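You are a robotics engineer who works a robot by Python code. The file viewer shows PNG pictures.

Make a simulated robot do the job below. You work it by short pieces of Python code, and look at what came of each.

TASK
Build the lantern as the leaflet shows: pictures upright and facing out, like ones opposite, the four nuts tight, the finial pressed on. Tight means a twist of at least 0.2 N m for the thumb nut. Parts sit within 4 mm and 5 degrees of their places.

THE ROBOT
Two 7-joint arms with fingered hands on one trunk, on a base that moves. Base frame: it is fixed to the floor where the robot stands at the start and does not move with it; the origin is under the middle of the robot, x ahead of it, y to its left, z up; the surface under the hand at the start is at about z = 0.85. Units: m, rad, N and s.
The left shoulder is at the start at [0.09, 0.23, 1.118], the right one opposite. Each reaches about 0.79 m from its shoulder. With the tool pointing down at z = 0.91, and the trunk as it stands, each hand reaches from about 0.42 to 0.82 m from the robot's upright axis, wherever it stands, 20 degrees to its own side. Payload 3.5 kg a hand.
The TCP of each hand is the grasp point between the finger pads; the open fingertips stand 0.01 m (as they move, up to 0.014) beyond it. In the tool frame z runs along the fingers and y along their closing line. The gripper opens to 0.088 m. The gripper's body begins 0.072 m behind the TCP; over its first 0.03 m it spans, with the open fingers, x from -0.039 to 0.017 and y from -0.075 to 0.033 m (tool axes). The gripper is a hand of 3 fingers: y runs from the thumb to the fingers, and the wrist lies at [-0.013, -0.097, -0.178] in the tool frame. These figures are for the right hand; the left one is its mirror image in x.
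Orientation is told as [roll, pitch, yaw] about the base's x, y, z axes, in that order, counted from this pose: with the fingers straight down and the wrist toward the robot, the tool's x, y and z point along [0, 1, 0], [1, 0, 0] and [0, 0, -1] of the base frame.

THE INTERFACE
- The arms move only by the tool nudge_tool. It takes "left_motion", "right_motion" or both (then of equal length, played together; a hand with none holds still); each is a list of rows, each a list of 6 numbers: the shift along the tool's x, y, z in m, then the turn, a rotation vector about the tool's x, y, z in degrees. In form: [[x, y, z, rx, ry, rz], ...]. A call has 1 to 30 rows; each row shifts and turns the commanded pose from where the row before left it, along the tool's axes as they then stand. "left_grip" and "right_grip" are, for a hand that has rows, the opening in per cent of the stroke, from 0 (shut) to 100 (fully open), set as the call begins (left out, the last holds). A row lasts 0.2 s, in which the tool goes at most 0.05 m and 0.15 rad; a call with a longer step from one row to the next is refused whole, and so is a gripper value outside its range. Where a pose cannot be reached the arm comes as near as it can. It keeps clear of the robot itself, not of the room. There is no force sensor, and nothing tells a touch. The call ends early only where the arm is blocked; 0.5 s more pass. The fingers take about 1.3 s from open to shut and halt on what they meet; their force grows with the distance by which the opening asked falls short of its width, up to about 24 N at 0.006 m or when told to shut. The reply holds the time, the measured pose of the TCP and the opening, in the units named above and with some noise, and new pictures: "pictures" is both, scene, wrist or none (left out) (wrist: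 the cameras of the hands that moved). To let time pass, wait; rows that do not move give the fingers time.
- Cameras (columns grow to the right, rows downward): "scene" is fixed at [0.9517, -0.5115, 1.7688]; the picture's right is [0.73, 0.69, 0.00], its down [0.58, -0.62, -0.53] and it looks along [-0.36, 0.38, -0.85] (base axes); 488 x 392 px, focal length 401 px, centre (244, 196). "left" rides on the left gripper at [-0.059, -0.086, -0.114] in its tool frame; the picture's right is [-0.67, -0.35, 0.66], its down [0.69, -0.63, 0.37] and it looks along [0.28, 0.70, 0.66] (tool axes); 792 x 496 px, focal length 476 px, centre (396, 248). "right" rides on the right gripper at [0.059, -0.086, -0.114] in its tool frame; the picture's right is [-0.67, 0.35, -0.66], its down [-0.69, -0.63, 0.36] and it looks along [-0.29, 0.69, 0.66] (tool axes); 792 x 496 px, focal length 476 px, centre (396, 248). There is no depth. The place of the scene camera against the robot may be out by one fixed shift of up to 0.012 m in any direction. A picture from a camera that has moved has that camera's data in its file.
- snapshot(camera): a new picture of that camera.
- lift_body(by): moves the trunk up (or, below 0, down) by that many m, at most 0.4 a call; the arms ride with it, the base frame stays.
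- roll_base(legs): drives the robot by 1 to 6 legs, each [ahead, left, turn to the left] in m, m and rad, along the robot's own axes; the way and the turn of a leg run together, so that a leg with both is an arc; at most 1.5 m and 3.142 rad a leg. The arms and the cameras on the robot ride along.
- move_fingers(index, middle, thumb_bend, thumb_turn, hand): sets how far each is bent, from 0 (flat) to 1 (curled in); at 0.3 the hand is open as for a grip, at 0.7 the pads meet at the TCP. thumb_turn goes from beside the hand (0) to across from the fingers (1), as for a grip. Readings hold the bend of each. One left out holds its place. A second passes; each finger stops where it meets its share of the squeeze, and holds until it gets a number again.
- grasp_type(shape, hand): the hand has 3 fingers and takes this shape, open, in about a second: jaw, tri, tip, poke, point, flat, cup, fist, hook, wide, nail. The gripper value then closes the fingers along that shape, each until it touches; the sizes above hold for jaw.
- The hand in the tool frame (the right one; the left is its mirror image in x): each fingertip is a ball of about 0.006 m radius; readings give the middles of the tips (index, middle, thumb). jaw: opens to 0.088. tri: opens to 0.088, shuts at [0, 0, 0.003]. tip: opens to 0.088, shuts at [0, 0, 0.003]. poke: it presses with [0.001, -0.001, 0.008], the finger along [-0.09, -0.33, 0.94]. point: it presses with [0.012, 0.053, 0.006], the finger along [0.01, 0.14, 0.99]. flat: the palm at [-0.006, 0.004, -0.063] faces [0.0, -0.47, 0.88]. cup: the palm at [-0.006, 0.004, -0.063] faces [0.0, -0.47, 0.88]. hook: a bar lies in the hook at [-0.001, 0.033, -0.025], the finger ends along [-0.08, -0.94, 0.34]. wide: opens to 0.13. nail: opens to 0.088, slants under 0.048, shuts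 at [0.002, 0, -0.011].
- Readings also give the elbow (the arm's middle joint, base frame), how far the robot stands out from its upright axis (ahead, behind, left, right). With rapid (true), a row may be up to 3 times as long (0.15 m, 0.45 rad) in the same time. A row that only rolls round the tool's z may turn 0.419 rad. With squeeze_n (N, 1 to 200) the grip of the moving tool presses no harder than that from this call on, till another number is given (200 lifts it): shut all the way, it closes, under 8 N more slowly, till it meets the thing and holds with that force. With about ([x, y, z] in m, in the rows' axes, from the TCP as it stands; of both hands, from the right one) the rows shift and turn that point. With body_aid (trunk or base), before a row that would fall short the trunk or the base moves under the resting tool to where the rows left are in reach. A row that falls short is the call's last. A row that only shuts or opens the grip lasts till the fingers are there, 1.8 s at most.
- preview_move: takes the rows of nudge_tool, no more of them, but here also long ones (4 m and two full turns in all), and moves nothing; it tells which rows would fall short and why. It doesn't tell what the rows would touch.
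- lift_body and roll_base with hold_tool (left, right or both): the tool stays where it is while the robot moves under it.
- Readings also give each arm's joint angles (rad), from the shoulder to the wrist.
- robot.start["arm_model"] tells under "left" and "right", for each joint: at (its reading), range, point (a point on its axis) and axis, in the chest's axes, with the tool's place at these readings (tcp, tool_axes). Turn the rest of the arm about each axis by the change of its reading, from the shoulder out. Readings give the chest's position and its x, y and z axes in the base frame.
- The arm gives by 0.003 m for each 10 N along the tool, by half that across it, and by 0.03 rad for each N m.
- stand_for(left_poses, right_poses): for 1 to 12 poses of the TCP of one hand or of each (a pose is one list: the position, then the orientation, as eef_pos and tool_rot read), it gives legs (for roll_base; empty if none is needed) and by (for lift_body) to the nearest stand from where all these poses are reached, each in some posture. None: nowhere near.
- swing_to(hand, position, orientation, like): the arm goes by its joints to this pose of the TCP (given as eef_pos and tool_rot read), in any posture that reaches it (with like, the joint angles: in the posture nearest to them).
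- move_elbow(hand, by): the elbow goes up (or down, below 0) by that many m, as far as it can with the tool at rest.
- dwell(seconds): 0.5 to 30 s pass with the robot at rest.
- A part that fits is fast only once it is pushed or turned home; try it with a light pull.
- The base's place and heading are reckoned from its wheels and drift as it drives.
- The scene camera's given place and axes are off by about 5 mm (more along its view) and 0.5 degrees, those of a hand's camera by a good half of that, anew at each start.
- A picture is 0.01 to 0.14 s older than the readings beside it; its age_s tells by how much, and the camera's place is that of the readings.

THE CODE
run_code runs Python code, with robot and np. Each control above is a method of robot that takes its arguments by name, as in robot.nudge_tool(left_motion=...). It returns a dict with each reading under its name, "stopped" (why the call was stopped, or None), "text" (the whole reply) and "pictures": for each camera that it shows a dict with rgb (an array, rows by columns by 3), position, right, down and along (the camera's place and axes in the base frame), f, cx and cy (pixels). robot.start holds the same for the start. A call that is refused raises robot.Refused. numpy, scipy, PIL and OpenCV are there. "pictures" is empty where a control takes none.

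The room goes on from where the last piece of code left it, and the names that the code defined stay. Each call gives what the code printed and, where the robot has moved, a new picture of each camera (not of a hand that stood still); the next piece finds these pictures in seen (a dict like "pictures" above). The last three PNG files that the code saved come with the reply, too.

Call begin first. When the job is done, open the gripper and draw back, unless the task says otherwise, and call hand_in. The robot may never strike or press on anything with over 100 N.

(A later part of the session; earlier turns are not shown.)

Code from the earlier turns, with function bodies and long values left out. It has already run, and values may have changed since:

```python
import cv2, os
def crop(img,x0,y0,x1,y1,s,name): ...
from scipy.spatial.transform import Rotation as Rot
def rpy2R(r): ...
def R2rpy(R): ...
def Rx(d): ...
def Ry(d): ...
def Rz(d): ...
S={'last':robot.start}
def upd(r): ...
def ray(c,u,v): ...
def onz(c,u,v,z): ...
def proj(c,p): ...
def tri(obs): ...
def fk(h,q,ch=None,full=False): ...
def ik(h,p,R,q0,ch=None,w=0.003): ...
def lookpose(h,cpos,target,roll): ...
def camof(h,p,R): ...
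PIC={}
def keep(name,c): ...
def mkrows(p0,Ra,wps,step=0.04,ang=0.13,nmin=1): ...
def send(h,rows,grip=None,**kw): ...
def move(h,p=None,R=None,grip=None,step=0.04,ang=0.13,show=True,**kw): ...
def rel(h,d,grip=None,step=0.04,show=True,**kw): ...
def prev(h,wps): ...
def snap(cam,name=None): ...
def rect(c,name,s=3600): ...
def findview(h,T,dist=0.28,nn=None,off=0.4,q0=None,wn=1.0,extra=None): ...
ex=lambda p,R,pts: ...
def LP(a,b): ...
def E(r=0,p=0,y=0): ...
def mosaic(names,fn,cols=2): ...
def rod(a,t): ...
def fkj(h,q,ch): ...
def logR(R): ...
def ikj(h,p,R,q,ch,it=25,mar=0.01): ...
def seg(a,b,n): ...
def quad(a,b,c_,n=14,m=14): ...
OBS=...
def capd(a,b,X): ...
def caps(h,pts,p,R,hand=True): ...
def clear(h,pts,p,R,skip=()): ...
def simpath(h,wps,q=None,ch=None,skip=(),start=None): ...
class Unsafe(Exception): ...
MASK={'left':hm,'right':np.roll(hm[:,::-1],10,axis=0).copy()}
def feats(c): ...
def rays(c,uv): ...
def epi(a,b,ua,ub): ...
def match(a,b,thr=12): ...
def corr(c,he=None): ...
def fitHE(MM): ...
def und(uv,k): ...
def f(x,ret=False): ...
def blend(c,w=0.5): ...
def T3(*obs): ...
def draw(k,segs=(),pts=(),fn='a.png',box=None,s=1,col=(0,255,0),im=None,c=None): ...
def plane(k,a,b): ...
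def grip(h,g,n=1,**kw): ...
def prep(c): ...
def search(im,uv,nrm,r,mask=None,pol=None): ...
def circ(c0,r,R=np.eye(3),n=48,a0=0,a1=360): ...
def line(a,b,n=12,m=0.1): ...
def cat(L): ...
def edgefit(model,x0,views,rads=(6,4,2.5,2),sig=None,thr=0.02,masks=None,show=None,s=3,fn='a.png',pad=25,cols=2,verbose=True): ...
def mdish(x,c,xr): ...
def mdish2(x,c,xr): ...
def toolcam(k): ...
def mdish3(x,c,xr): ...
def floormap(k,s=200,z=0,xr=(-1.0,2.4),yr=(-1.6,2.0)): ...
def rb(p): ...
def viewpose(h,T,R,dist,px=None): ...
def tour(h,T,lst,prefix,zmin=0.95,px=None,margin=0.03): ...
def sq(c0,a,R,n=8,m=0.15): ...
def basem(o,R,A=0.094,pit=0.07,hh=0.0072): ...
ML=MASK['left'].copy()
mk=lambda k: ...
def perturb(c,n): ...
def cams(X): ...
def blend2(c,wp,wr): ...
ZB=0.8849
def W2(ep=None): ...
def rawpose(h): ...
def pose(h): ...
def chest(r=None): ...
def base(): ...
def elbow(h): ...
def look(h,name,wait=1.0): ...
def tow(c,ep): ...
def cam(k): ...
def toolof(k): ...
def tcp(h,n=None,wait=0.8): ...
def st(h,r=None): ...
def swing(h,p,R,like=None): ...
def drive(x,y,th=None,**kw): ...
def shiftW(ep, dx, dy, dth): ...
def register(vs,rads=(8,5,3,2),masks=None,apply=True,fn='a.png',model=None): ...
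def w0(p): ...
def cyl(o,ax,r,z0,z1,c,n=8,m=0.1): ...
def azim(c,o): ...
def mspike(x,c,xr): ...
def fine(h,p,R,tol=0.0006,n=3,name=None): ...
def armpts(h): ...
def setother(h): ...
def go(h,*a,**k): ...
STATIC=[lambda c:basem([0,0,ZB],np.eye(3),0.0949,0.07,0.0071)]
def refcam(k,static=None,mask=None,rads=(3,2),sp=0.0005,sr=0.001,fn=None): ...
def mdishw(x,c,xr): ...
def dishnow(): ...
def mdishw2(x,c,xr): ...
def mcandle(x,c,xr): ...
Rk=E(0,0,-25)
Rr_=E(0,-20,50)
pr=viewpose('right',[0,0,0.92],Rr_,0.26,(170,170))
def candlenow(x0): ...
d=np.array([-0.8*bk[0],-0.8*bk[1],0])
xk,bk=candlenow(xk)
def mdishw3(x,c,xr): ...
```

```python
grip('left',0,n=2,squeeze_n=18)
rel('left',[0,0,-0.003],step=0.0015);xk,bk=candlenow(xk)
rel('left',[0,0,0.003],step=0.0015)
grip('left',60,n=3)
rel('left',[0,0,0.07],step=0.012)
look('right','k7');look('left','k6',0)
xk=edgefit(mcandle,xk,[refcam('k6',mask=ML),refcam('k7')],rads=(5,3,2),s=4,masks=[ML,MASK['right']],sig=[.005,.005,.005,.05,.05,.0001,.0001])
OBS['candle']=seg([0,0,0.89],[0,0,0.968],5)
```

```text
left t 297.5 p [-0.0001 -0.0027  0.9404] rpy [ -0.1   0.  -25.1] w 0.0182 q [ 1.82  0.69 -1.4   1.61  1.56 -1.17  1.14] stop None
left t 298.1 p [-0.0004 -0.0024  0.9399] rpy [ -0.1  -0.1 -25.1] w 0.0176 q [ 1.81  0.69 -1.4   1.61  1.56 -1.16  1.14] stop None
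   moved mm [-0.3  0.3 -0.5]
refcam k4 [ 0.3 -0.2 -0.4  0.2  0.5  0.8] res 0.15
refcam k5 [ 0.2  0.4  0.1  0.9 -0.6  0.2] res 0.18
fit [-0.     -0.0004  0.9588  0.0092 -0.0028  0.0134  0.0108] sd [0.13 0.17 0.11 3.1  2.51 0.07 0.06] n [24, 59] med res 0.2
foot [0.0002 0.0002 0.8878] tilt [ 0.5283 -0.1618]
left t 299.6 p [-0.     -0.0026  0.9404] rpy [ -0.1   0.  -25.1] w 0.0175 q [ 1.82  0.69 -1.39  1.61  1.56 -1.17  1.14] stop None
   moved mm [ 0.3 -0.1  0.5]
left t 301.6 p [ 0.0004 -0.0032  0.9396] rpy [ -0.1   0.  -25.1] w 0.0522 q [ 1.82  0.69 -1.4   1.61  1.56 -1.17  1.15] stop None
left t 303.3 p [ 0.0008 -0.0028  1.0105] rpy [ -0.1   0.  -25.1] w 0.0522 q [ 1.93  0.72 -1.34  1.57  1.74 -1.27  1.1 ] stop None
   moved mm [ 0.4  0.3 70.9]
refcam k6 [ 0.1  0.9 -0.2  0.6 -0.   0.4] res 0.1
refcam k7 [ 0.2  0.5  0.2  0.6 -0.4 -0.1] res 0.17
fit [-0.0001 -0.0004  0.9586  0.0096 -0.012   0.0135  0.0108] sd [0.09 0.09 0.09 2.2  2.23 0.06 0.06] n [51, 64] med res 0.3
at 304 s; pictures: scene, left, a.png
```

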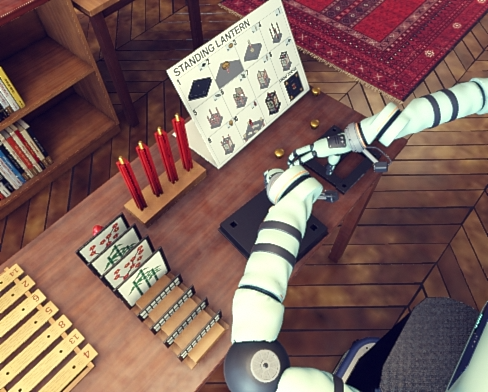

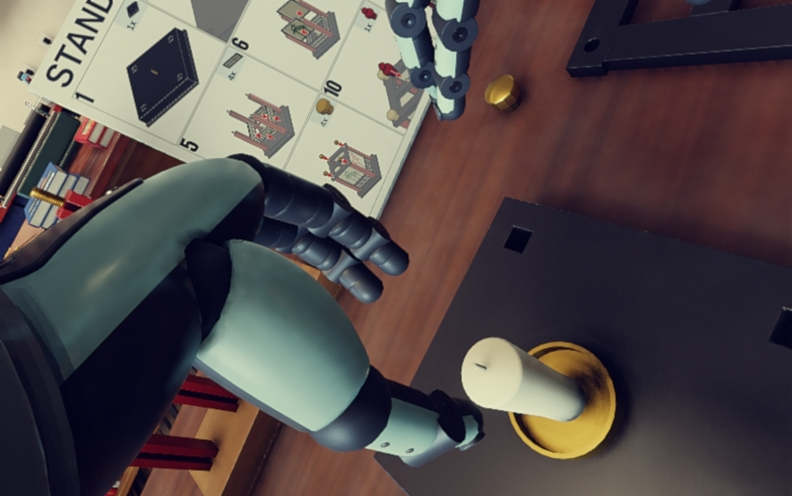

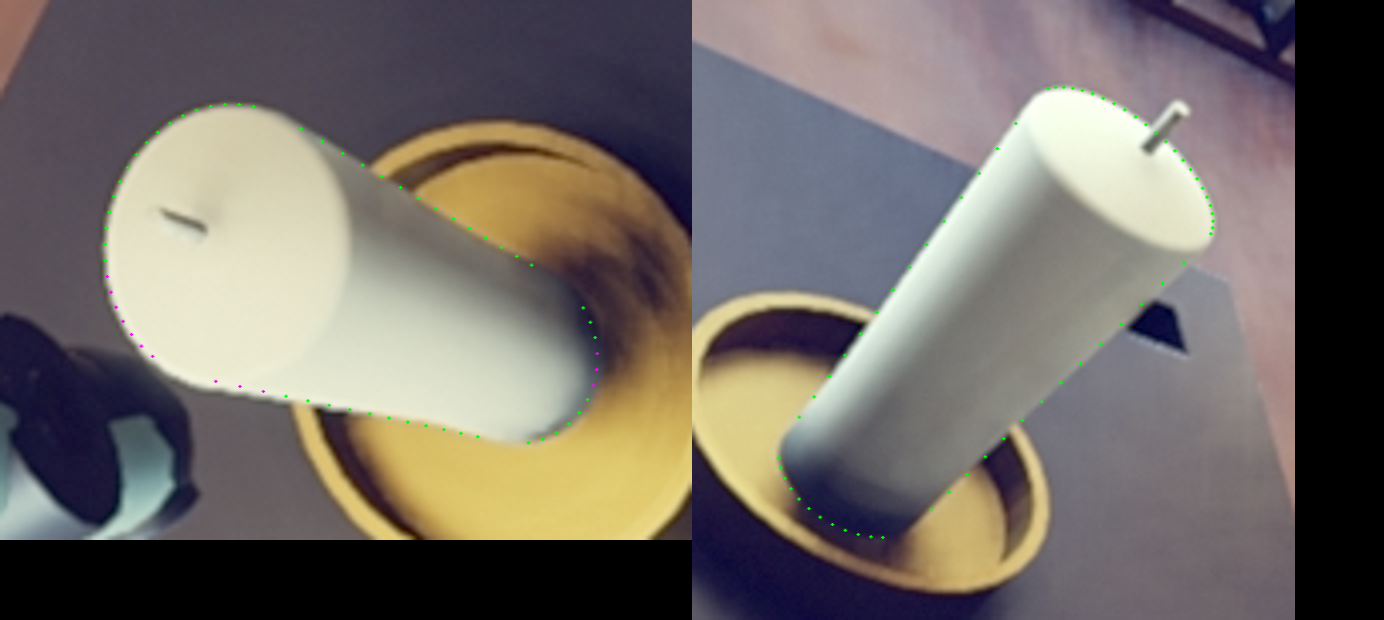

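```python
def chest_at(x,y,th,lift=0):
    cx=np.interp(lift,[0,0.08,0.12,0.2],[0.035,0.004,-0.006,-0.018]);tilt=np.interp(lift,[0,0.08,0.12,0.2],[12.0,6.35,4.07,0.5])
    Q=Rz(th);return np.array([x,y,1.093+lift*1.05])+Q@[cx,0,0],Q@Ry(tilt)
QH=np.array([2.1,1.2,-1.45,1.9,2.0,-1.5,1.6])
def yawrange(h,p,ch,tilt=(0,0)):
    out=[];p=np.asarray(p,float);y0=np.degrees(np.arctan2(ch[1][1,0],ch[1][0,0]))+(-25 if h=='left' else 25);y0=round(y0/10)*10
    q0,e,_=ikj(h,p,E(*tilt,y0),QH,ch,80,0.08)
    if e>0.002: return None
    for sg in (-1,1):
        q=q0;y=y0
        while abs(y-y0)<200:
            q2,e,pts=ikj(h,p,E(*tilt,y+sg*10),q,ch,30,0.08)
            if e>0.002:break
            q=q2;y+=sg*10
        out.append(y)
    return out
POST=[np.array([0.2867,0.045]),np.array([0.2814,0.100]),np.array([0.2753,0.1545]),np.array([0.268,0.209])]
for stand in [(-0.40,-0.03,7,0),(-0.38,0.1,7,0),(-0.38,0.1,-20,0),(-0.38,0.05,35,0),(-0.48,-0.03,7,0),(-0.56,-0.05,7,0),(-0.48,-0.03,7,0.08)]:
    ch=chest_at(*stand);print(stand)
    for h in ['left','right']:
        print('  ',h,'posts',[yawrange(h,[*p,1.075],ch) for p in POST],'FR,FL,NL,NR',[yawrange(h,[x,y,1.075],ch) for x,y in [(.07,-.07),(.07,.07),(-.07,.07),(-.07,-.07)]])
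```

```text
(-0.4, -0.03, 7, 0)
   left posts [[-40, 30], [-50, 50], [-60, 60], [-60, 70]] FR,FL,NL,NR [[-130, 60], [-110, 70], None, [-140, 40]]
   right posts [[-20, 60], [0, 50], None, None] FR,FL,NL,NR [[-60, 120], [-50, 140], [-30, 150], None]
(-0.38, 0.1, 7, 0)
   left posts [[-20, -20], [-50, 20], [-60, 40], [-70, 60]] FR,FL,NL,NR [[-130, 40], [-130, 60], [-140, 40], [-150, 30]]
   right posts [[-70, 90], [-60, 90], [-50, 90], [-30, 80]] FR,FL,NL,NR [[-60, 90], [-60, 120], None, None]
(-0.38, 0.1, -20, 0)
   left posts [[-110, 70], [-120, 70], [-110, 80], [-100, 80]] FR,FL,NL,NR [[-140, 40], [-130, 50], None, [-160, 20]]
   right posts [None, None, None, None] FR,FL,NL,NR [[-80, 100], [-70, 120], [-50, 130], [-60, 100]]
(-0.38, 0.05, 35, 0)
   left posts [None, None, None, None] FR,FL,NL,NR [[-80, 10], [-110, 70], [-120, 60], [-130, 40]]
   right posts [[-70, 110], [-70, 120], [-60, 120], [-60, 140]] FR,FL,NL,NR [[60, 90], [50, 120], None, None]
(-0.48, -0.03, 7, 0)
   left posts [None, None, None, None] FR,FL,NL,NR [[-110, 70], [-110, 80], [-110, 70], [-130, 50]]
   right posts [None, None, None, None] FR,FL,NL,NR [[-70, 120], [-60, 130], [-40, 140], [-50, 120]]
(-0.56, -0.05, 7, 0)
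   left posts [None, None, None, None] FR,FL,NL,NR [[-70, 30], [-80, 70], [-110, 70], [-130, 60]]
   right posts [None, None, None, None] FR,FL,NL,NR [[-70, 110], [-30, 90], [-50, 140], [-60, 120]]
(-0.48, -0.03, 7, 0.08)
   left posts [None, None, None, None] FR,FL,NL,NR [[-100, 60], [-120, 80], [-130, 80], [-150, 60]]
   right posts [None, None, None, None] FR,FL,NL,NR [[-80, 130], [-70, 120], [-50, 150], [-70, 140]]
at 304 s; pictures: none, as the robot has not moved
```

```python
def home(h,z=1.2,margin=0.02,r=0.42,side=0.24):
    b=base();th=np.degrees(b[2]);p0,R=pose(h)
    if p0[2]<z-0.03:
        tgt=np.r_[b[:2],0]+Rz(th)@[r,side if h=='left' else -side,z]
        zc=max(p0[2],min(z,1.14))
        if zc>p0[2]+0.005: go(h,[p0[0],p0[1],zc],R,show=False,margin=margin)
    go(h,np.r_[b[:2],0]+Rz(th)@[r,side if h=='left' else -side,z],E(0,0,th),show=False,margin=margin,chunk=8);st(h)
home('left');home('right')
drive(-0.40,0.08,7)
look('left','p1');look('right','p2',0)
mosaic(['p1','p2'],'a.png')
```

```text
left t 309.0 p [-0.194   0.2413  1.2006] rpy [-0.1  0.2 10.3] w 0.0522 q [ 2.45  1.61 -1.39  2.06  2.42 -1.94  1.62] stop None
right t 312.6 p [-0.1077 -0.2316  1.2008] rpy [ 0.3 -0.3 10.1] w 0.086 q [ 2.44  1.63 -1.39  2.07  2.41 -1.93  1.62] stop None
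base [-0.4005  0.0811] 7.7 [0.488, 0.251, 0.543, 0.547] None epoch 2
at 316 s; pictures: scene, right, left, a.png
```

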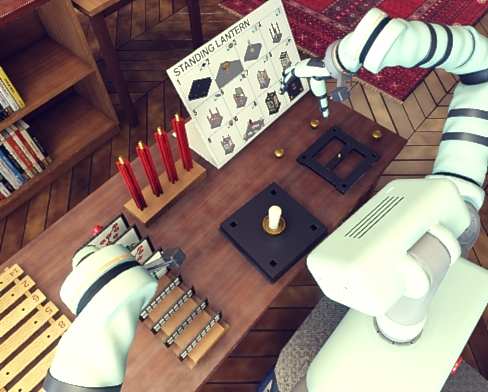

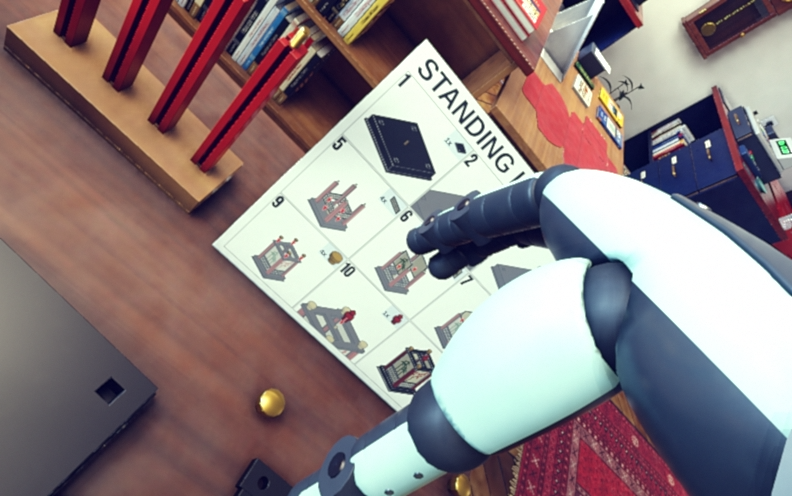

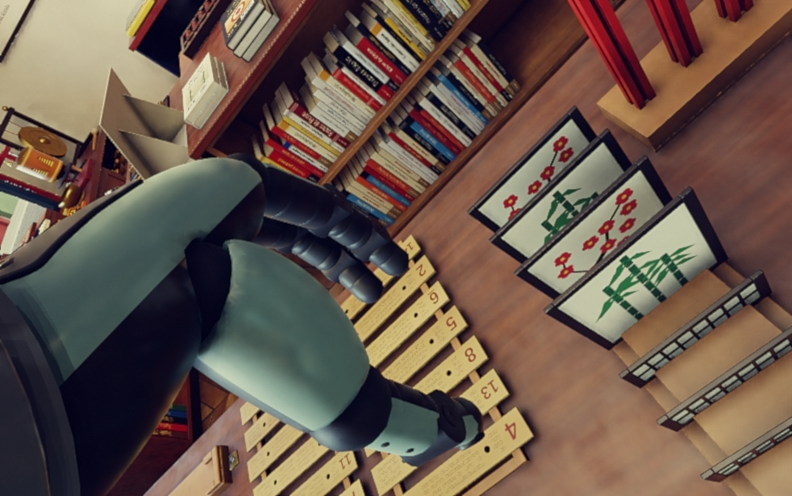

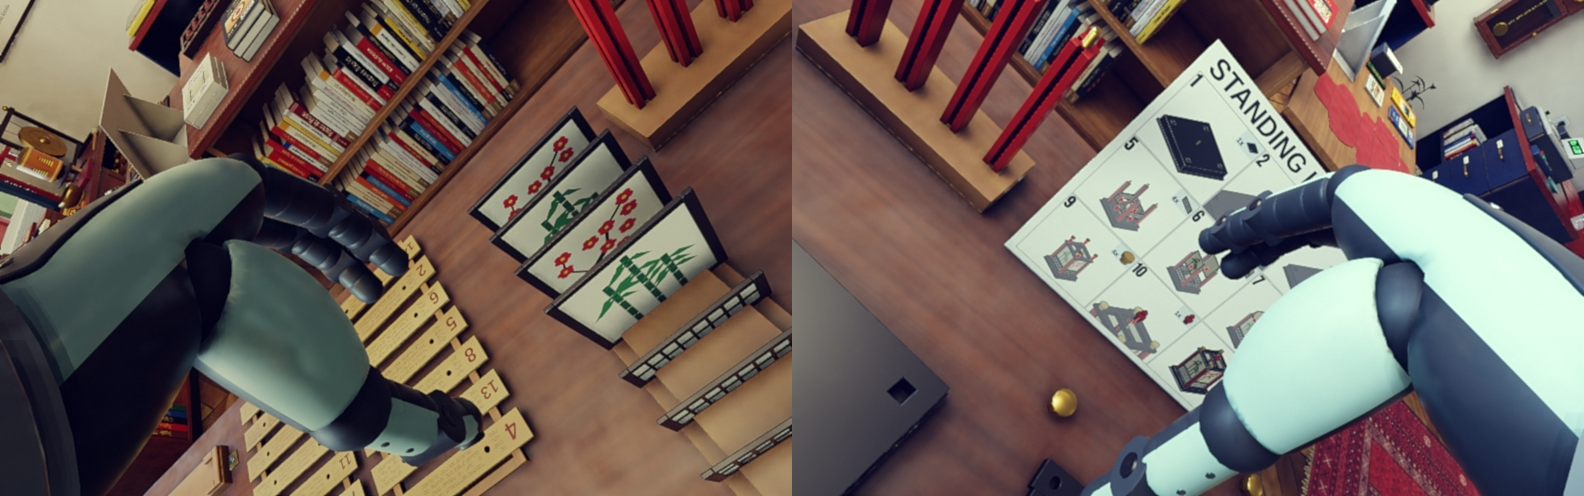

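```python
def boxe(o,R,lo,hi,c,oref=None,Rref=None,n=(4,4,14),m=0.12,sil=False,skip=()):
    oref=o if oref is None else oref;Rref=R if Rref is None else Rref
    v=Rref.T@(c['position']-oref);B=np.array([lo,hi],float);L=[]
    vis=[[v[i]<lo[i],v[i]>hi[i]] for i in range(3)]
    for a in range(3):
        if n[a]==0: continue
        i,j=[k for k in range(3) if k!=a]
        for si in (0,1):
            for sj in (0,1):
                k=int(vis[i][si])+int(vis[j][sj])
                if k==0 or (sil and k==2) or (i,si) in skip or (j,sj) in skip: continue
                p=np.zeros(3);p[i]=B[si,i];p[j]=B[sj,j];q=p.copy();p[a]=lo[a];q[a]=hi[a]
                L.append(line(o+R@p,o+R@q,n[a],m))
    return L
def rot3(x): return Rot.from_rotvec([x[0],x[1],0]).as_matrix()@Rz(np.degrees(x[2]))
PW,PL,GW,SH=0.0100,0.185,0.003,0.020
def postm(x,c,xr,dims=None,bottom=True):
    # x: top centre (3), tilt(2), yaw; grooves on local -x and +y
    w,l,g,sh=dims if dims is not None else (PW,PL,GW,SH)
    o=x[:3];R=rot3(x[3:6]);Rr=rot3(xr[3:6]);v=Rr.T@(c['position']-xr[:3])
    L=boxe(o,R,[-w,-w,-l],[w,w,0],c,xr[:3],Rr,n=(4,4,16),m=0.08,skip=() if bottom else [(2,0)])
    if v[0]<-0.012: L+=[line(o+R@[-w,s*g,-l],o+R@[-w,s*g,0],10,0.08) for s in (-1,1)]
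    if v[1]>0.012: L+=[line(o+R@[s*g,w,-l],o+R@[s*g,w,0],10,0.08) for s in (-1,1)]
    return cat(L)
go('right',[-0.02,-0.08,1.12],E(0,15,20));look('right','p3')
register(['p3','p2'],rads=(10,6,3,2),fn=None)
for p in POST: pass
a=T3(('R1',49,51),('R2',999-792,196),('R3',30+910/3.2,20+100/3.2))
b=T3(('R1',87,72),('R3',30+921/3.2,20+235/3.2));b2=T3(('R1',45,86),('R3',30+806/3.2,20+193/3.2))
f_=T3(('R1',46,231),('R2',958-792,272),('R3',30+594/3.2,20+512/3.2))
```

```text
right t 317.5 p [-0.0196 -0.08    1.1204] rpy [-0.1 15.1 19.8] w 0.086 q [ 2.35  1.64 -1.4   2.28  2.58 -1.84  1.54] stop None
   err mm [0.4 0.  0.4] deg [-0.1  0.  -0.1] clear (np.float64(0.209), 'upper', 'table')
fit [ 0.0022  0.0005 -0.0012  0.0039] sd [0.06 0.06 0.17 0.59] n [121, 38] med res 0.34
[0.2864 0.0449 1.0896] [[-0.2, 1.4], [1.3, -1.2], [-0.5, -0.9]]
[0.2736 0.0517 1.0713] [[0.2, 5.1], [3.5, -2.4]]
[0.2908 0.0491 1.0662] [[1.1, 9.3], [6.0, -4.6]]
[0.2945 0.0554 0.8805] [[-1.1, 0.7], [1.8, -1.2], [-0.8, -0.4]]
at 318 s; pictures: scene, right
```

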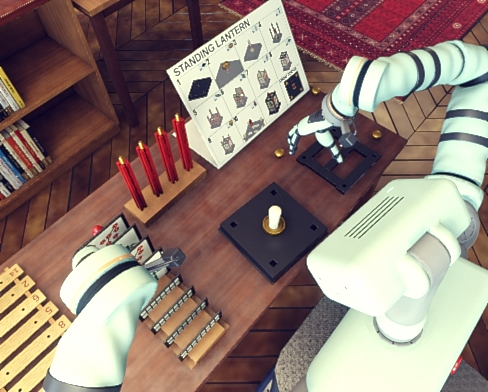

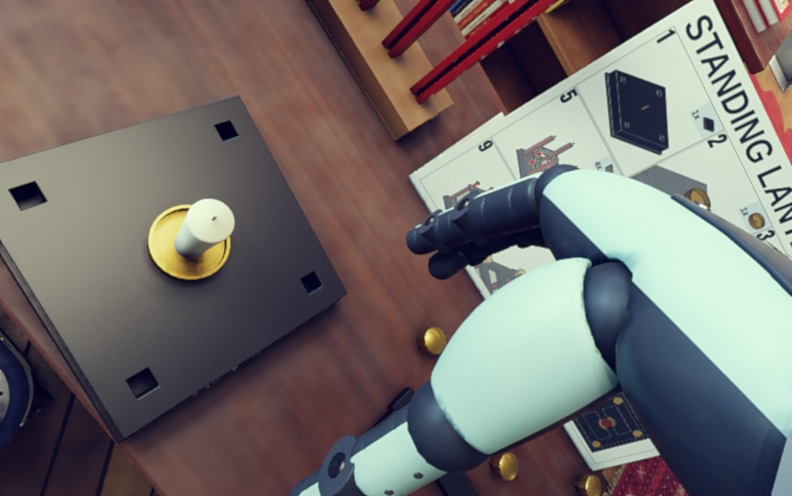

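```python
go('right',[0.17,0.03,1.13],E(0,0,10));look('right','p4')
go('right',[0.22,0.07,1.14],E(0,10,45));look('right','p5')
mosaic(['p4','p5'],'b.png')
xp=edgefit(lambda x,c,xr:postm(x,c,xr,dims=(x[6],x[7],x[8],0.02)),[0.2864,0.045,1.070,0,0,np.radians(6.4),0.0100,0.19,0.003],['R1','R3','p4','p5'],rads=(5,3,2),sig=[.003,.003,.003,.02,.02,.05,.002,.005,.002],s=4)
```

```text
right t 321.0 p [0.1702 0.0307 1.1278] rpy [ 0.1  0.2 10.2] w 0.086 q [ 2.2   1.12 -1.45  1.72  2.02 -1.62  1.56] stop None
   err mm [ 0.2  0.7 -2.2] deg [0.  0.2 0.2] clear (np.float64(0.136), 'palm', 'posts')
right t 323.5 p [0.2193 0.0719 1.1412] rpy [-0.2  9.8 45.1] w 0.086 q [ 2.08  0.82 -1.25  1.09  2.31 -1.74  0.65] stop None
   err mm [-0.7  1.9  1.2] deg [ 0.  -0.3  0.1] clear (np.float64(0.109), 'palm', 'posts')
fit [ 0.2858  0.0448  1.07   -0.0033  0.0006  0.0989  0.0099  0.1899  0.0024] sd [0.06 0.08 0.17 0.63 0.6  3.3  0.03 0.39 0.06] n [90, 83, 97, 55] med res 0.44
at 324 s; pictures: scene, right, b.png, a.png
```

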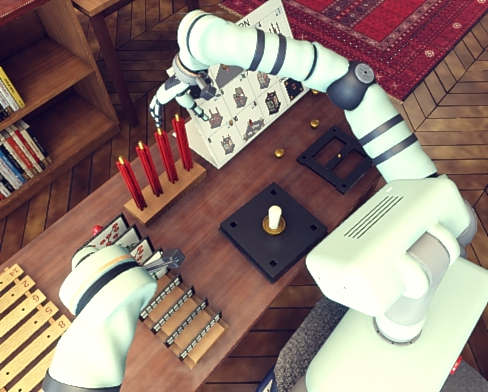

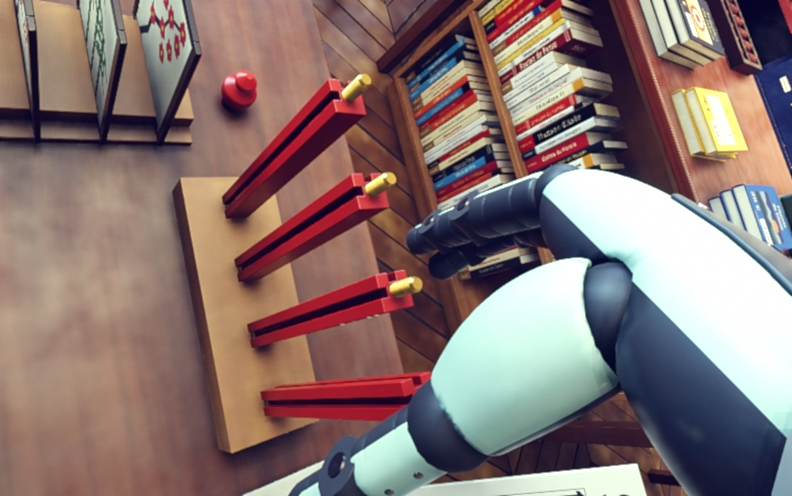

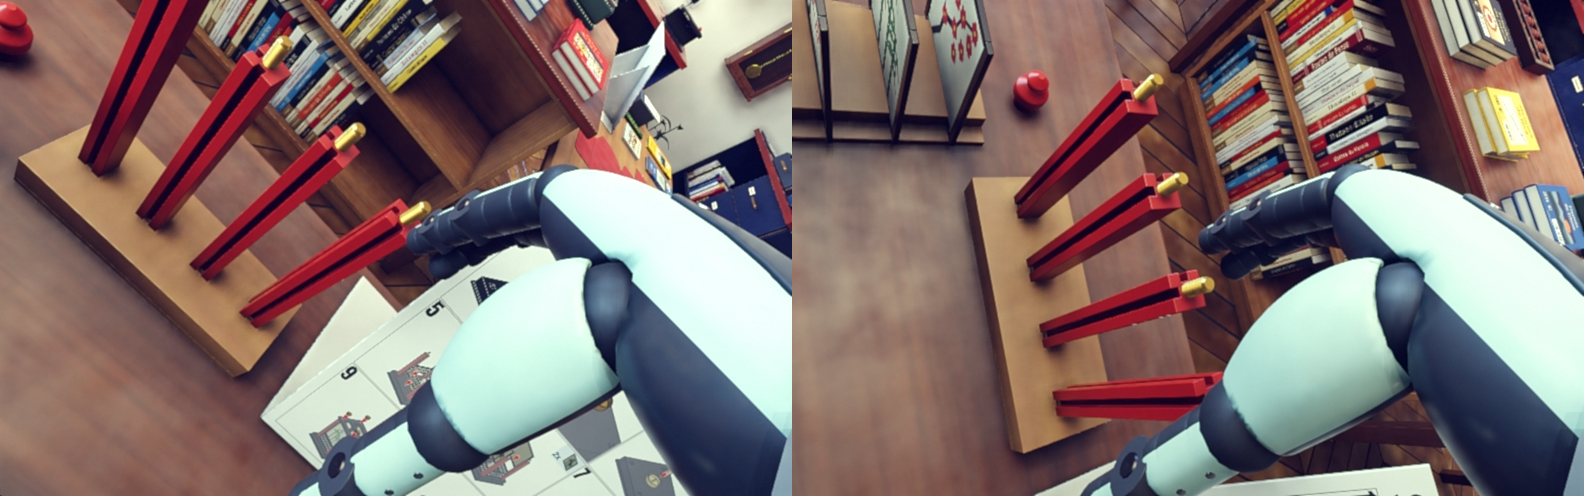

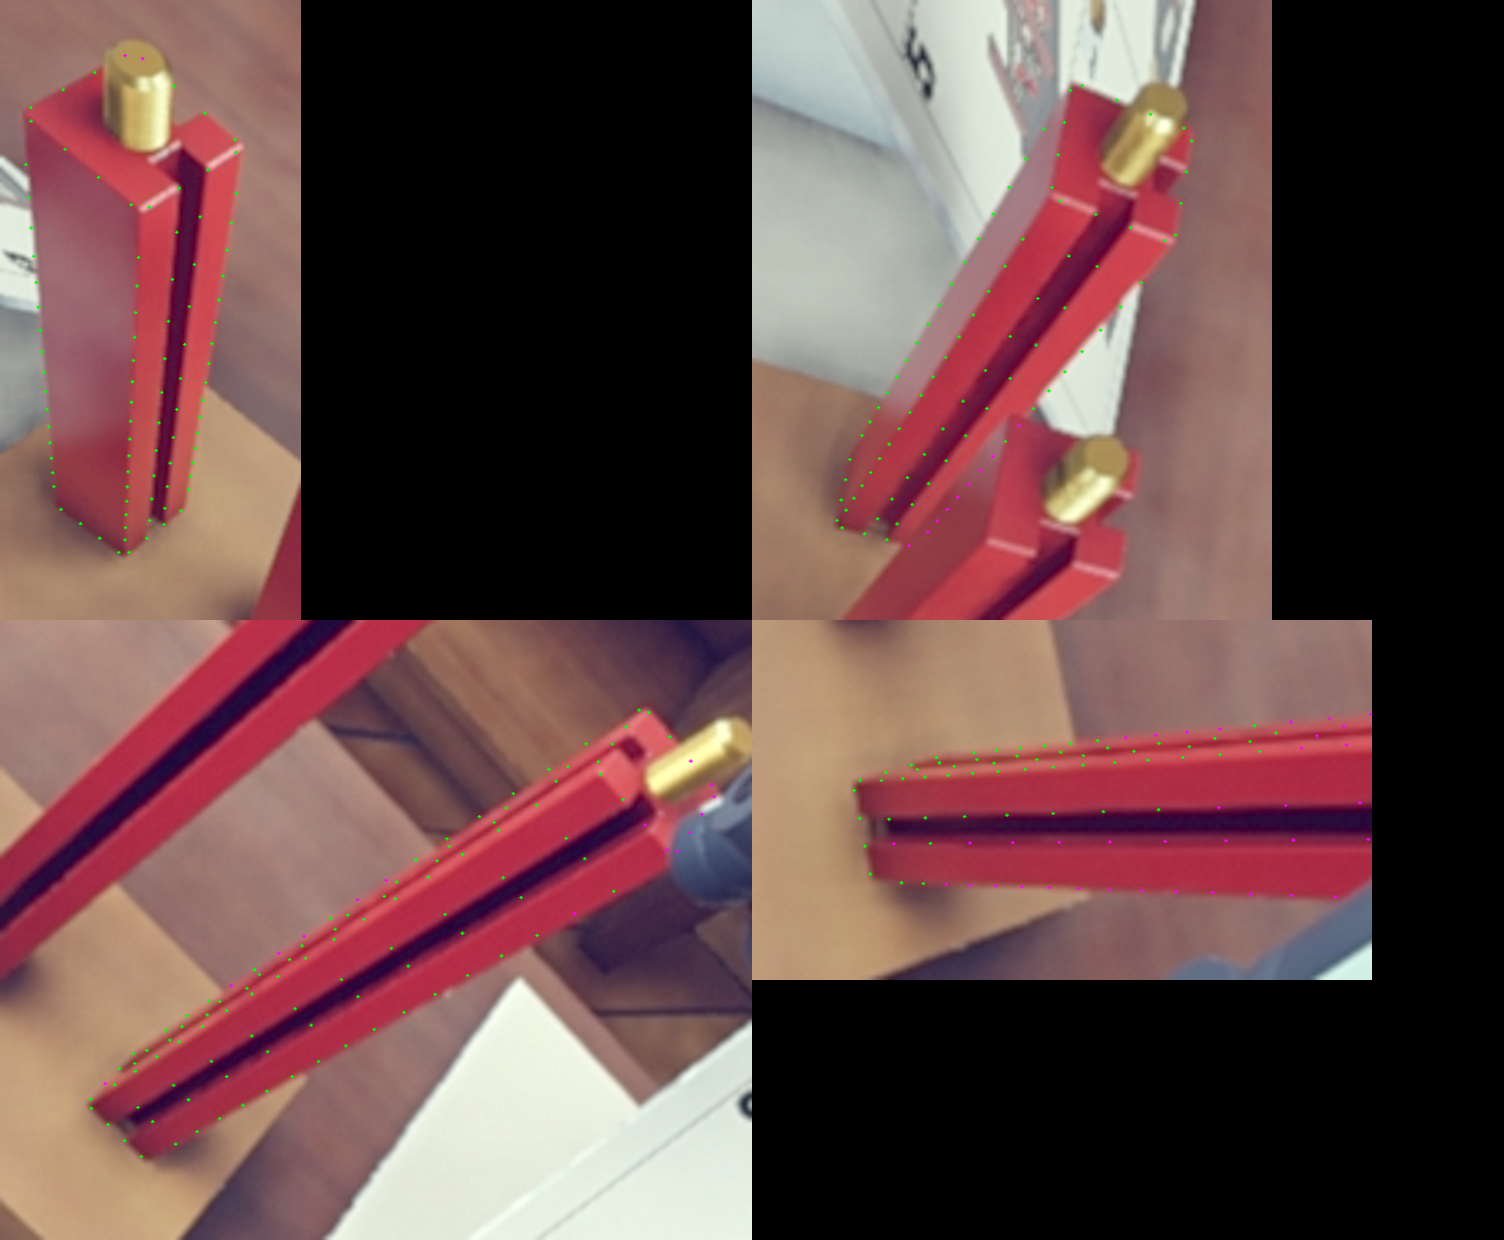

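```python
PL=0.190;GW=0.0026
XP=[]
for i,p in enumerate(POST):
    x=edgefit(postm,[p[0]-0.0006,p[1],1.070,0,0,0.1],['R1','R3','p4','p5','R2'],rads=(4,3,2),sig=[.003,.003,.0005,.02,.02,.05],fn=None);XP.append(x)
def canreach(h,wps):
    p0,Ra=pose(h);r=robot.preview_move(**{h+'_motion':mkrows(p0,Ra,wps,4,1.0)});return r['text'].split('\n')[0][:200]
for i in range(4):
    for yw in (6,-84):
        g=np.r_[XP[i][:2],1.045];print(i,yw,canreach('right',[(g+[0,0,0.08],E(0,0,yw)),(g,E(0,0,yw))]),simpath('right',[(g+[0,0,0.08],E(0,0,yw)),(g,E(0,0,yw))],skip=('posts',))[:2])
```

```text
fit [ 0.286   0.045   1.0702 -0.0047  0.0011  0.1035] sd [0.06 0.06 0.12 0.52 0.57 3.11] n [88, 82, 89, 56, 51] med res 0.54
fit [ 0.2805  0.0994  1.0699 -0.0006 -0.0023  0.1594] sd [0.07 0.05 0.12 0.5  0.68 3.23] n [71, 84, 86, 64, 50] med res 0.6
fit [ 0.2752  0.1543  1.0693  0.0002 -0.001   0.114 ] sd [0.07 0.05 0.11 0.48 0.67 2.67] n [65, 77, 89, 92, 54] med res 0.52
fit [ 0.2686  0.2091  1.0701 -0.0007 -0.0013  0.1116] sd [0.07 0.06 0.13 0.56 0.6  3.2 ] n [70, 71, 71, 90, 19] med res 0.61
0 6 every row is in reach ((np.float64(0.074), 'palm', 'leaflet'), np.float64(0.0))
0 -84 right hand would fall short: row 3, 4 (row 3: the arm is stretched; short by 0.017 m and 0.506 rad; no clear posture reaches the last pose from here; it does with the base 0.071 m ahead and 0.071 to t ((np.float64(0.089), 'palm', 'leaflet'), np.float64(0.0893))
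1 6 every row is in reach ((np.float64(0.11), 'palm', 'leaflet'), np.float64(0.0))
1 -84 right hand would fall short: row 3, 4 (row 3: the arm is stretched; short by 0.022 m and 0.681 rad; no clear posture reaches the last pose from here; it does with the base 0.2 m ahead and 0.0 to the l ((np.float64(0.123), 'palm', 'leaflet'), np.float64(0.1192))
2 6 every row is in reach ((np.float64(0.138), 'palm', 'panels'), np.float64(0.0))
2 -84 right hand would fall short: row 2, 3, 4 (row 2: the arm is stretched; short by 0.004 m and 0.105 rad; no clear posture reaches the last pose from here; it does with the base 0.2 m ahead and 0.0 to th ((np.float64(0.119), 'palm', 'panels'), np.float64(0.1543))
3 6 every row is in reach ((np.float64(0.11), 'palm', 'panels'), np.float64(0.0001))
3 -84 right hand would fall short: row 2, 3, 4 (row 2: the arm is stretched; short by 0.017 m and 0.244 rad; no clear posture reaches the last pose from here; it does with the base 0.2 m ahead and 0.0 to th ((np.float64(0.105), 'palm', 'panels'), np.float64(0.192))
at 324 s; pictures: scene
```

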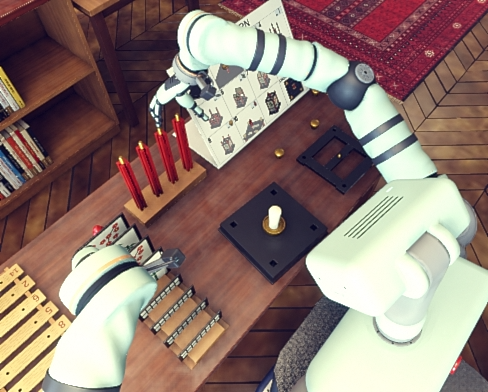

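```python
INRACK=[0,1,2,3];PLACED={}
def setposts():
    OBS['posts']=np.vstack([seg([*XP[i][:2],0.88],[*XP[i][:2],1.09],15) for i in INRACK]+[np.array([[9,9,9.]])])
    OBS['lantern']=np.vstack([seg([x,y,0.885],[x,y,1.095],15) for x,y in PLACED]+[np.array([[9,9,9.]])])
def pickpost(h,i,yaw,zg=1.042):
    R=E(0,0,yaw);off=np.array([-0.001 if h=='right' else 0.001,-0.0005,0]);g=np.r_[XP[i][:2],zg]-R@off
    go(h,np.r_[g[:2],1.115],R,grip=62)
    fine(h,np.r_[g[:2],1.112],R,n=1,name='pp0')
    INRACK.remove(i);setposts()
    go(h,g+[0,0,0.004],R,step=0.015,show=False,margin=0.005)
    fine(h,g,R,n=2,name='pp1')
    grip(h,0,squeeze_n=20);upd(robot.dwell(seconds=0.8));print(S['last'][h+'_fingertips'],S['last'][h+'_grip_width'])
    look(h,'pp2',0)
pickpost('right',0,6.2)
rel('right',[0,0,0.012],step=0.003);look('right','pp3')
mosaic(['pp0','pp1','pp2','pp3'],'a.png')
```

```text
right t 327.2 p [0.2874 0.0451 1.1155] rpy [0.2 0.2 5.9] w 0.054 q [ 2.09  0.83 -1.44  1.13  1.93 -1.55  1.27] stop None
   err mm [ 1.  -1.   0.5] deg [ 0.2  0.2 -0.3] clear (np.float64(0.079), 'palm', 'posts')
fine err mm [-0.3 -1.  -0.6] deg [-0.01  0.07 -0.19] tries 1
fine err mm [1.6 0.5 0.8] deg [ 0.24 -0.25 -0.19] tries 2
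right t 336.4 p [0.2883 0.0467 1.0427] rpy [ 0.2 -0.3  6. ] w 0.0109 q [ 2.    0.86 -1.49  1.28  1.79 -1.4   1.35] stop None
[[0.0062, 0.0093, 0.0029], [-0.0089, 0.0093, 0.0034], [-0.0002, -0.0138, 0.0022]] 0.0105
right t 338.4 p [0.2866 0.0461 1.0555] rpy [ 0.2 -0.3  6. ] w 0.0104 q [ 2.01  0.86 -1.48  1.26  1.81 -1.42  1.34] stop None
   moved mm [-1.8 -0.6 12.7]
at 339 s; pictures: scene, right, a.png
```

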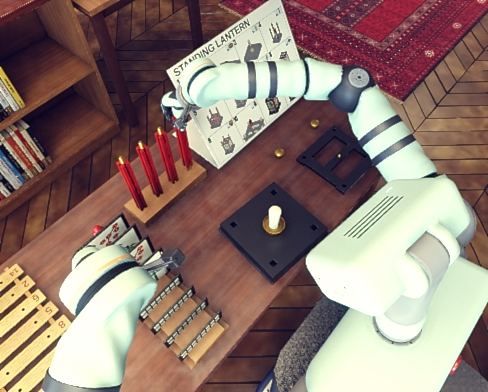

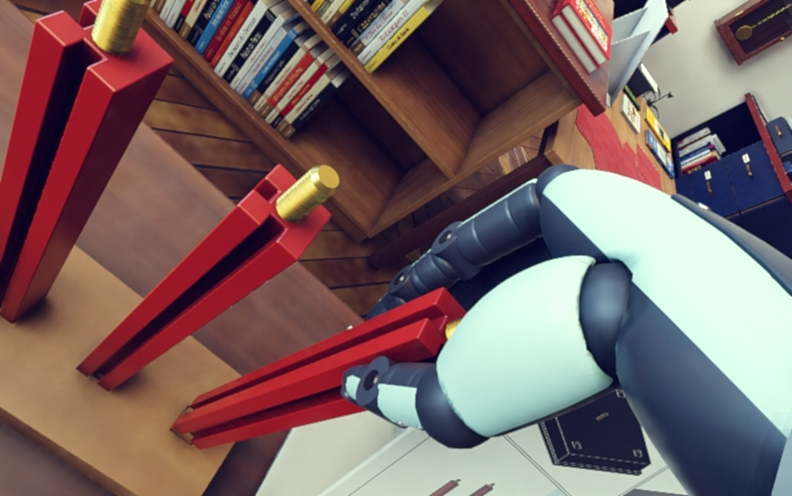

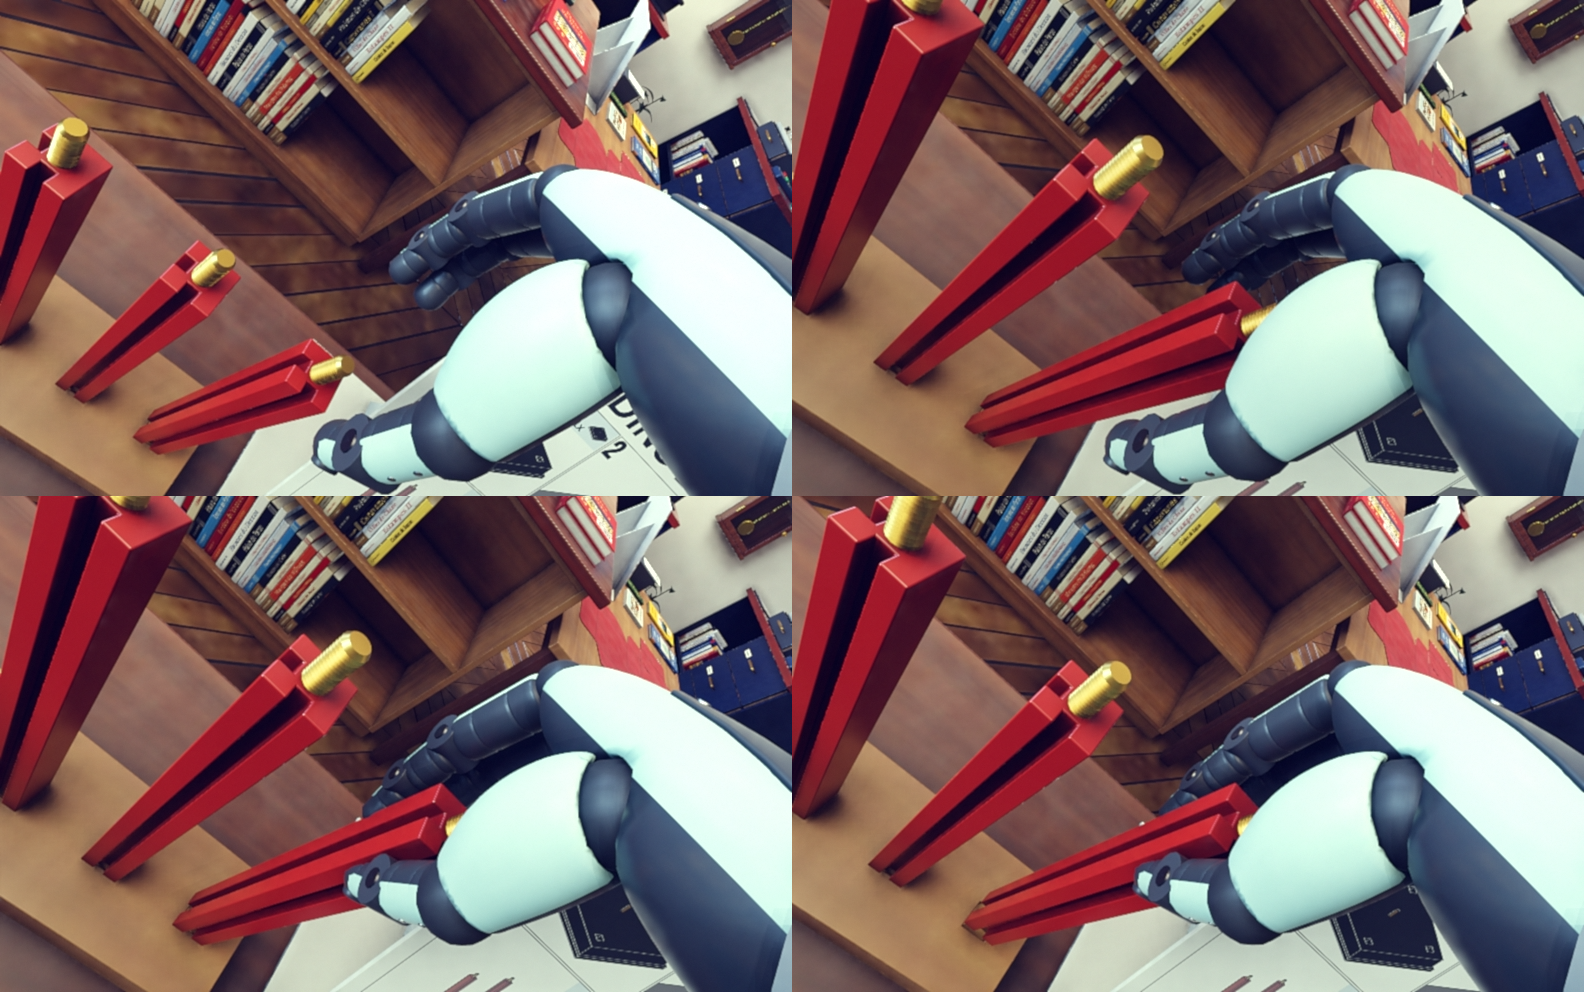

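```python
rel('right',[0,0,0.025],step=0.004)
rel('right',[0,0,0.02],step=0.01);look('right','pp4')
go('right',[0.15,-0.04,1.105],E(0,0,0),step=0.02)
go('right',[0.07,-0.069,1.09],E(0,0,0),step=0.02)
Rl=E(0,-20,-55);pl=viewpose('left',[0.07,-0.07,0.92],Rl,0.33,(640,170));print(pl)
go('left',[0.02,0.16,1.10],E(0,-10,-30))
go('left',pl,Rl);look('left','po1');look('right','pp5',0)
```

```text
right t 341.4 p [0.2879 0.0466 1.0794] rpy [ 0.2 -0.3  6. ] w 0.0109 q [ 2.05  0.85 -1.47  1.21  1.86 -1.47  1.31] stop None
   moved mm [ 1.3  0.4 24.3]
right t 342.3 p [0.2878 0.0469 1.0989] rpy [0.2 0.1 6.6] w 0.0109 q [ 2.07  0.84 -1.45  1.16  1.9  -1.51  1.27] stop None
   moved mm [-0.   0.3 19.5]
right t 346.1 p [ 0.1496 -0.0384  1.1053] rpy [-0.1  0.1 -0.2] w 0.0107 q [ 2.25  1.32 -1.57  1.93  2.   -1.64  1.73] stop None
   err mm [-0.4  1.6  0.3] deg [-0.1  0.1 -0.2] clear (np.float64(0.148), 'palm', 'posts')
right t 347.7 p [ 0.0695 -0.0712  1.0897] rpy [-0.1  0.1 -0.2] w 0.0107 q [ 2.31  1.54 -1.57  2.27  2.05 -1.7   1.88] stop None
   err mm [-0.5 -2.2 -0.3] deg [-0.1  0.1 -0.2] clear (np.float64(0.201), 'palm', 'candle')
[0.077  0.1091 1.037 ]
left t 350.7 p [0.0196 0.1602 1.099 ] rpy [  0.1  -9.7 -30. ] w 0.0525 q [ 2.13  1.16 -1.26  2.25  1.78 -1.3   1.46] stop None
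   err mm [-0.4  0.2 -1. ] deg [0.2 0.2 0. ] clear (np.float64(0.136), 'palm', 'other')
left t 352.7 p [0.0769 0.1091 1.0376] rpy [ -0.2 -20.2 -55. ] w 0.0525 q [ 1.74  1.01 -1.2   2.06  1.5  -0.79  0.78] stop None
   err mm [-0.1 -0.   0.6] deg [-0.3  0.  -0.1] clear (np.float64(0.105), 'palm', 'panels')
at 354 s; pictures: scene, right, left
```

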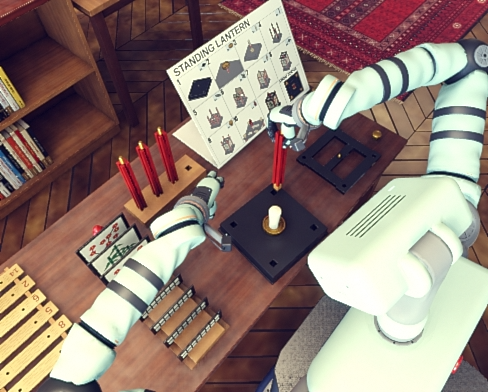

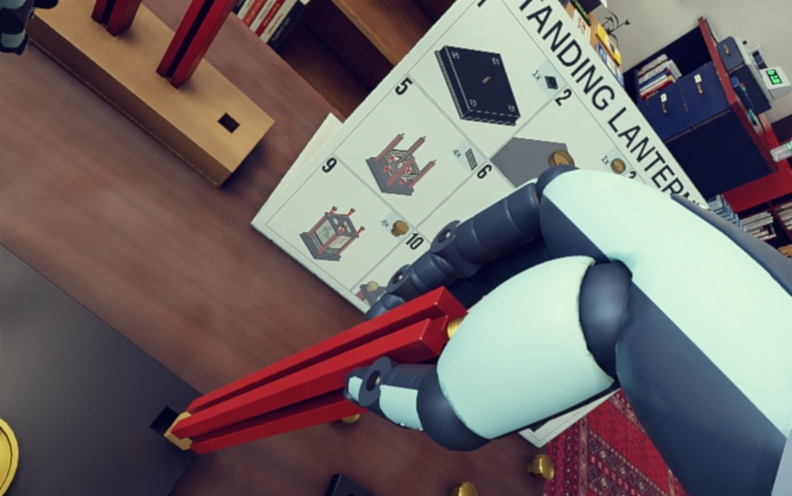

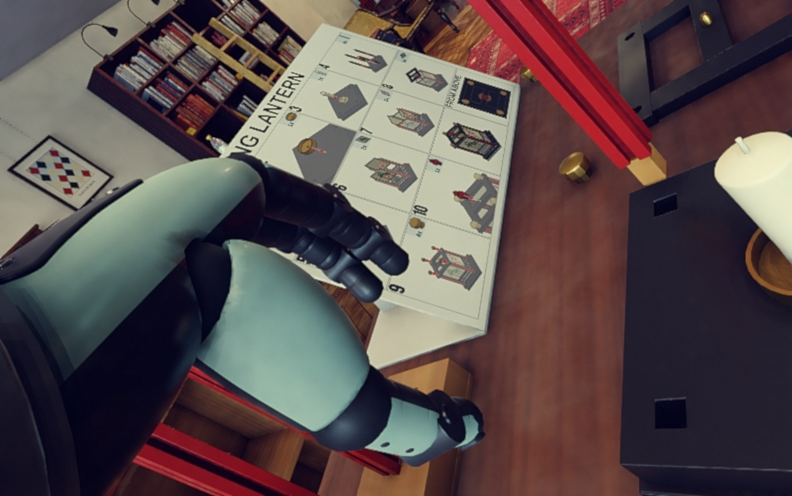

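```python
def hidden(Pt,c,boxes,eps=0.0004):
    hid=np.zeros(len(Pt),bool)
    for o,R,lo,hi in boxes:
        p=(Pt-o)@R;d=(c['position']-o)@R-p;lo_=np.array(lo)+eps;hi_=np.array(hi)-eps
        with np.errstate(divide='ignore',invalid='ignore'):
            t1=(lo_-p)/d;t2=(hi_-p)/d
        tn=np.minimum(t1,t2).max(1);tf=np.maximum(t1,t2).min(1);hid|=(tf>np.maximum(tn,0))&(tn<1)
    return hid
TW,TLn_=0.0068,0.020
def postbox(x): return (x[:3],rot3(x[3:6]),[-PW,-PW,-PL],[PW,PW,0])
FIXED=[(np.array([0,0,0.]),np.eye(3),[-0.095,-0.095,0.85],[0.095,0.095,ZB]),(np.array([0,0,0.]),np.eye(3),[-0.0125,-0.0125,0.885],[0.0125,0.0125,0.96])]
def occl(model,own=None,extra=()):
    def m(x,c,xr):
        P_,T_=model(x,c,xr);Pr=model(xr,c,xr)[0] if x is not xr else P_
        key=(id(c),xr.tobytes())
        if m.cache.get('k'+str(id(c)))!=key: m.cache['k'+str(id(c))]=key;m.cache[id(c)]=~hidden(Pr,c,FIXED+list(extra)+(own(xr) if own else []))
        v=m.cache[id(c)];return P_[v],T_[v]
    m.cache={};return m
def posttm(x,c,xr):
    tw,tl=(x[6],x[7]) if len(x)>6 else (TW,TLn_)
    a=postm(x,c,xr);R=rot3(x[3:6])
    return cat([a]+boxe(x[:3],R,[-tw,-tw,-PL-tl],[tw,tw,-PL],c,xr[:3],rot3(xr[3:6]),n=(6,6,8),m=0.12,skip=[(2,1)]))
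def heldmask(h,kind='post'):
    m=np.ones((496,792),np.uint8)*255
    pl=np.array([(792,100),(540,160),(420,235),(360,300),(365,320),(440,285),(470,300),(432,360),(380,350),(338,372),(342,405),(420,432),(460,455),(560,496),(792,496)])
    if h=='left': pl=np.stack([791-pl[:,0],pl[:,1]-8],1)
    cv2.fillPoly(m,[pl],0);return m
def staticm(c):
    P_,T_=basem([0,0,ZB],np.eye(3),0.0949,0.07,0.0071)
    L=[(P_,T_)]+[postm(x,c,x) for x in PLACED.values()]
    P_,T_=cat(L);v=~hidden(P_,c,FIXED[1:]+[postbox(x) for x in PLACED.values()]+S.get('occ',[]));return P_[v],T_[v]
STATIC[0]=staticm
p,R=toolof('pp5');x0=np.r_[p+R@[-0.001,-0.002,-0.028],0,0,0]
S['occ']=[postbox(x0)]
cs=[refcam('pp5',mask=heldmask('right')),refcam('po1',mask=ML)]
xq=edgefit(occl(posttm,lambda x:[postbox(x)]),np.r_[x0,TW,0.022],cs,rads=(8,5,3,2),sig=[.003,.003,.003,.03,.03,.05,.001,.004],masks=[heldmask('right'),ML],s=5)
R=rot3(xq[3:6]);print('tip',xq[:3]-R[:,2]*(PL+xq[7]),np.degrees(xq[3:6]))
crop(PIC['po1']['rgb'],600,120,720,240,7,'b.png');crop(PIC['pp5']['rgb'],130,370,240,480,7,'c.png')
```

```text
refcam pp5 [-0.5 -0.2  0.4  0.2  0.3 -1.6] res 0.17
refcam po1 [-0.5  0.3 -0.2  0.8  0.6 -0.3] res 0.22
fit [ 0.0655 -0.0734  1.1212 -0.0079  0.0066 -0.0071  0.007   0.0232] sd [0.14 0.11 0.16 0.71 0.82 3.27 0.04 0.24] n [107, 99] med res 0.29
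tip [ 0.064  -0.0751  0.908 ] [-0.4551  0.3785 -0.4086]
at 354 s; pictures: a.png, b.png, c.png
```

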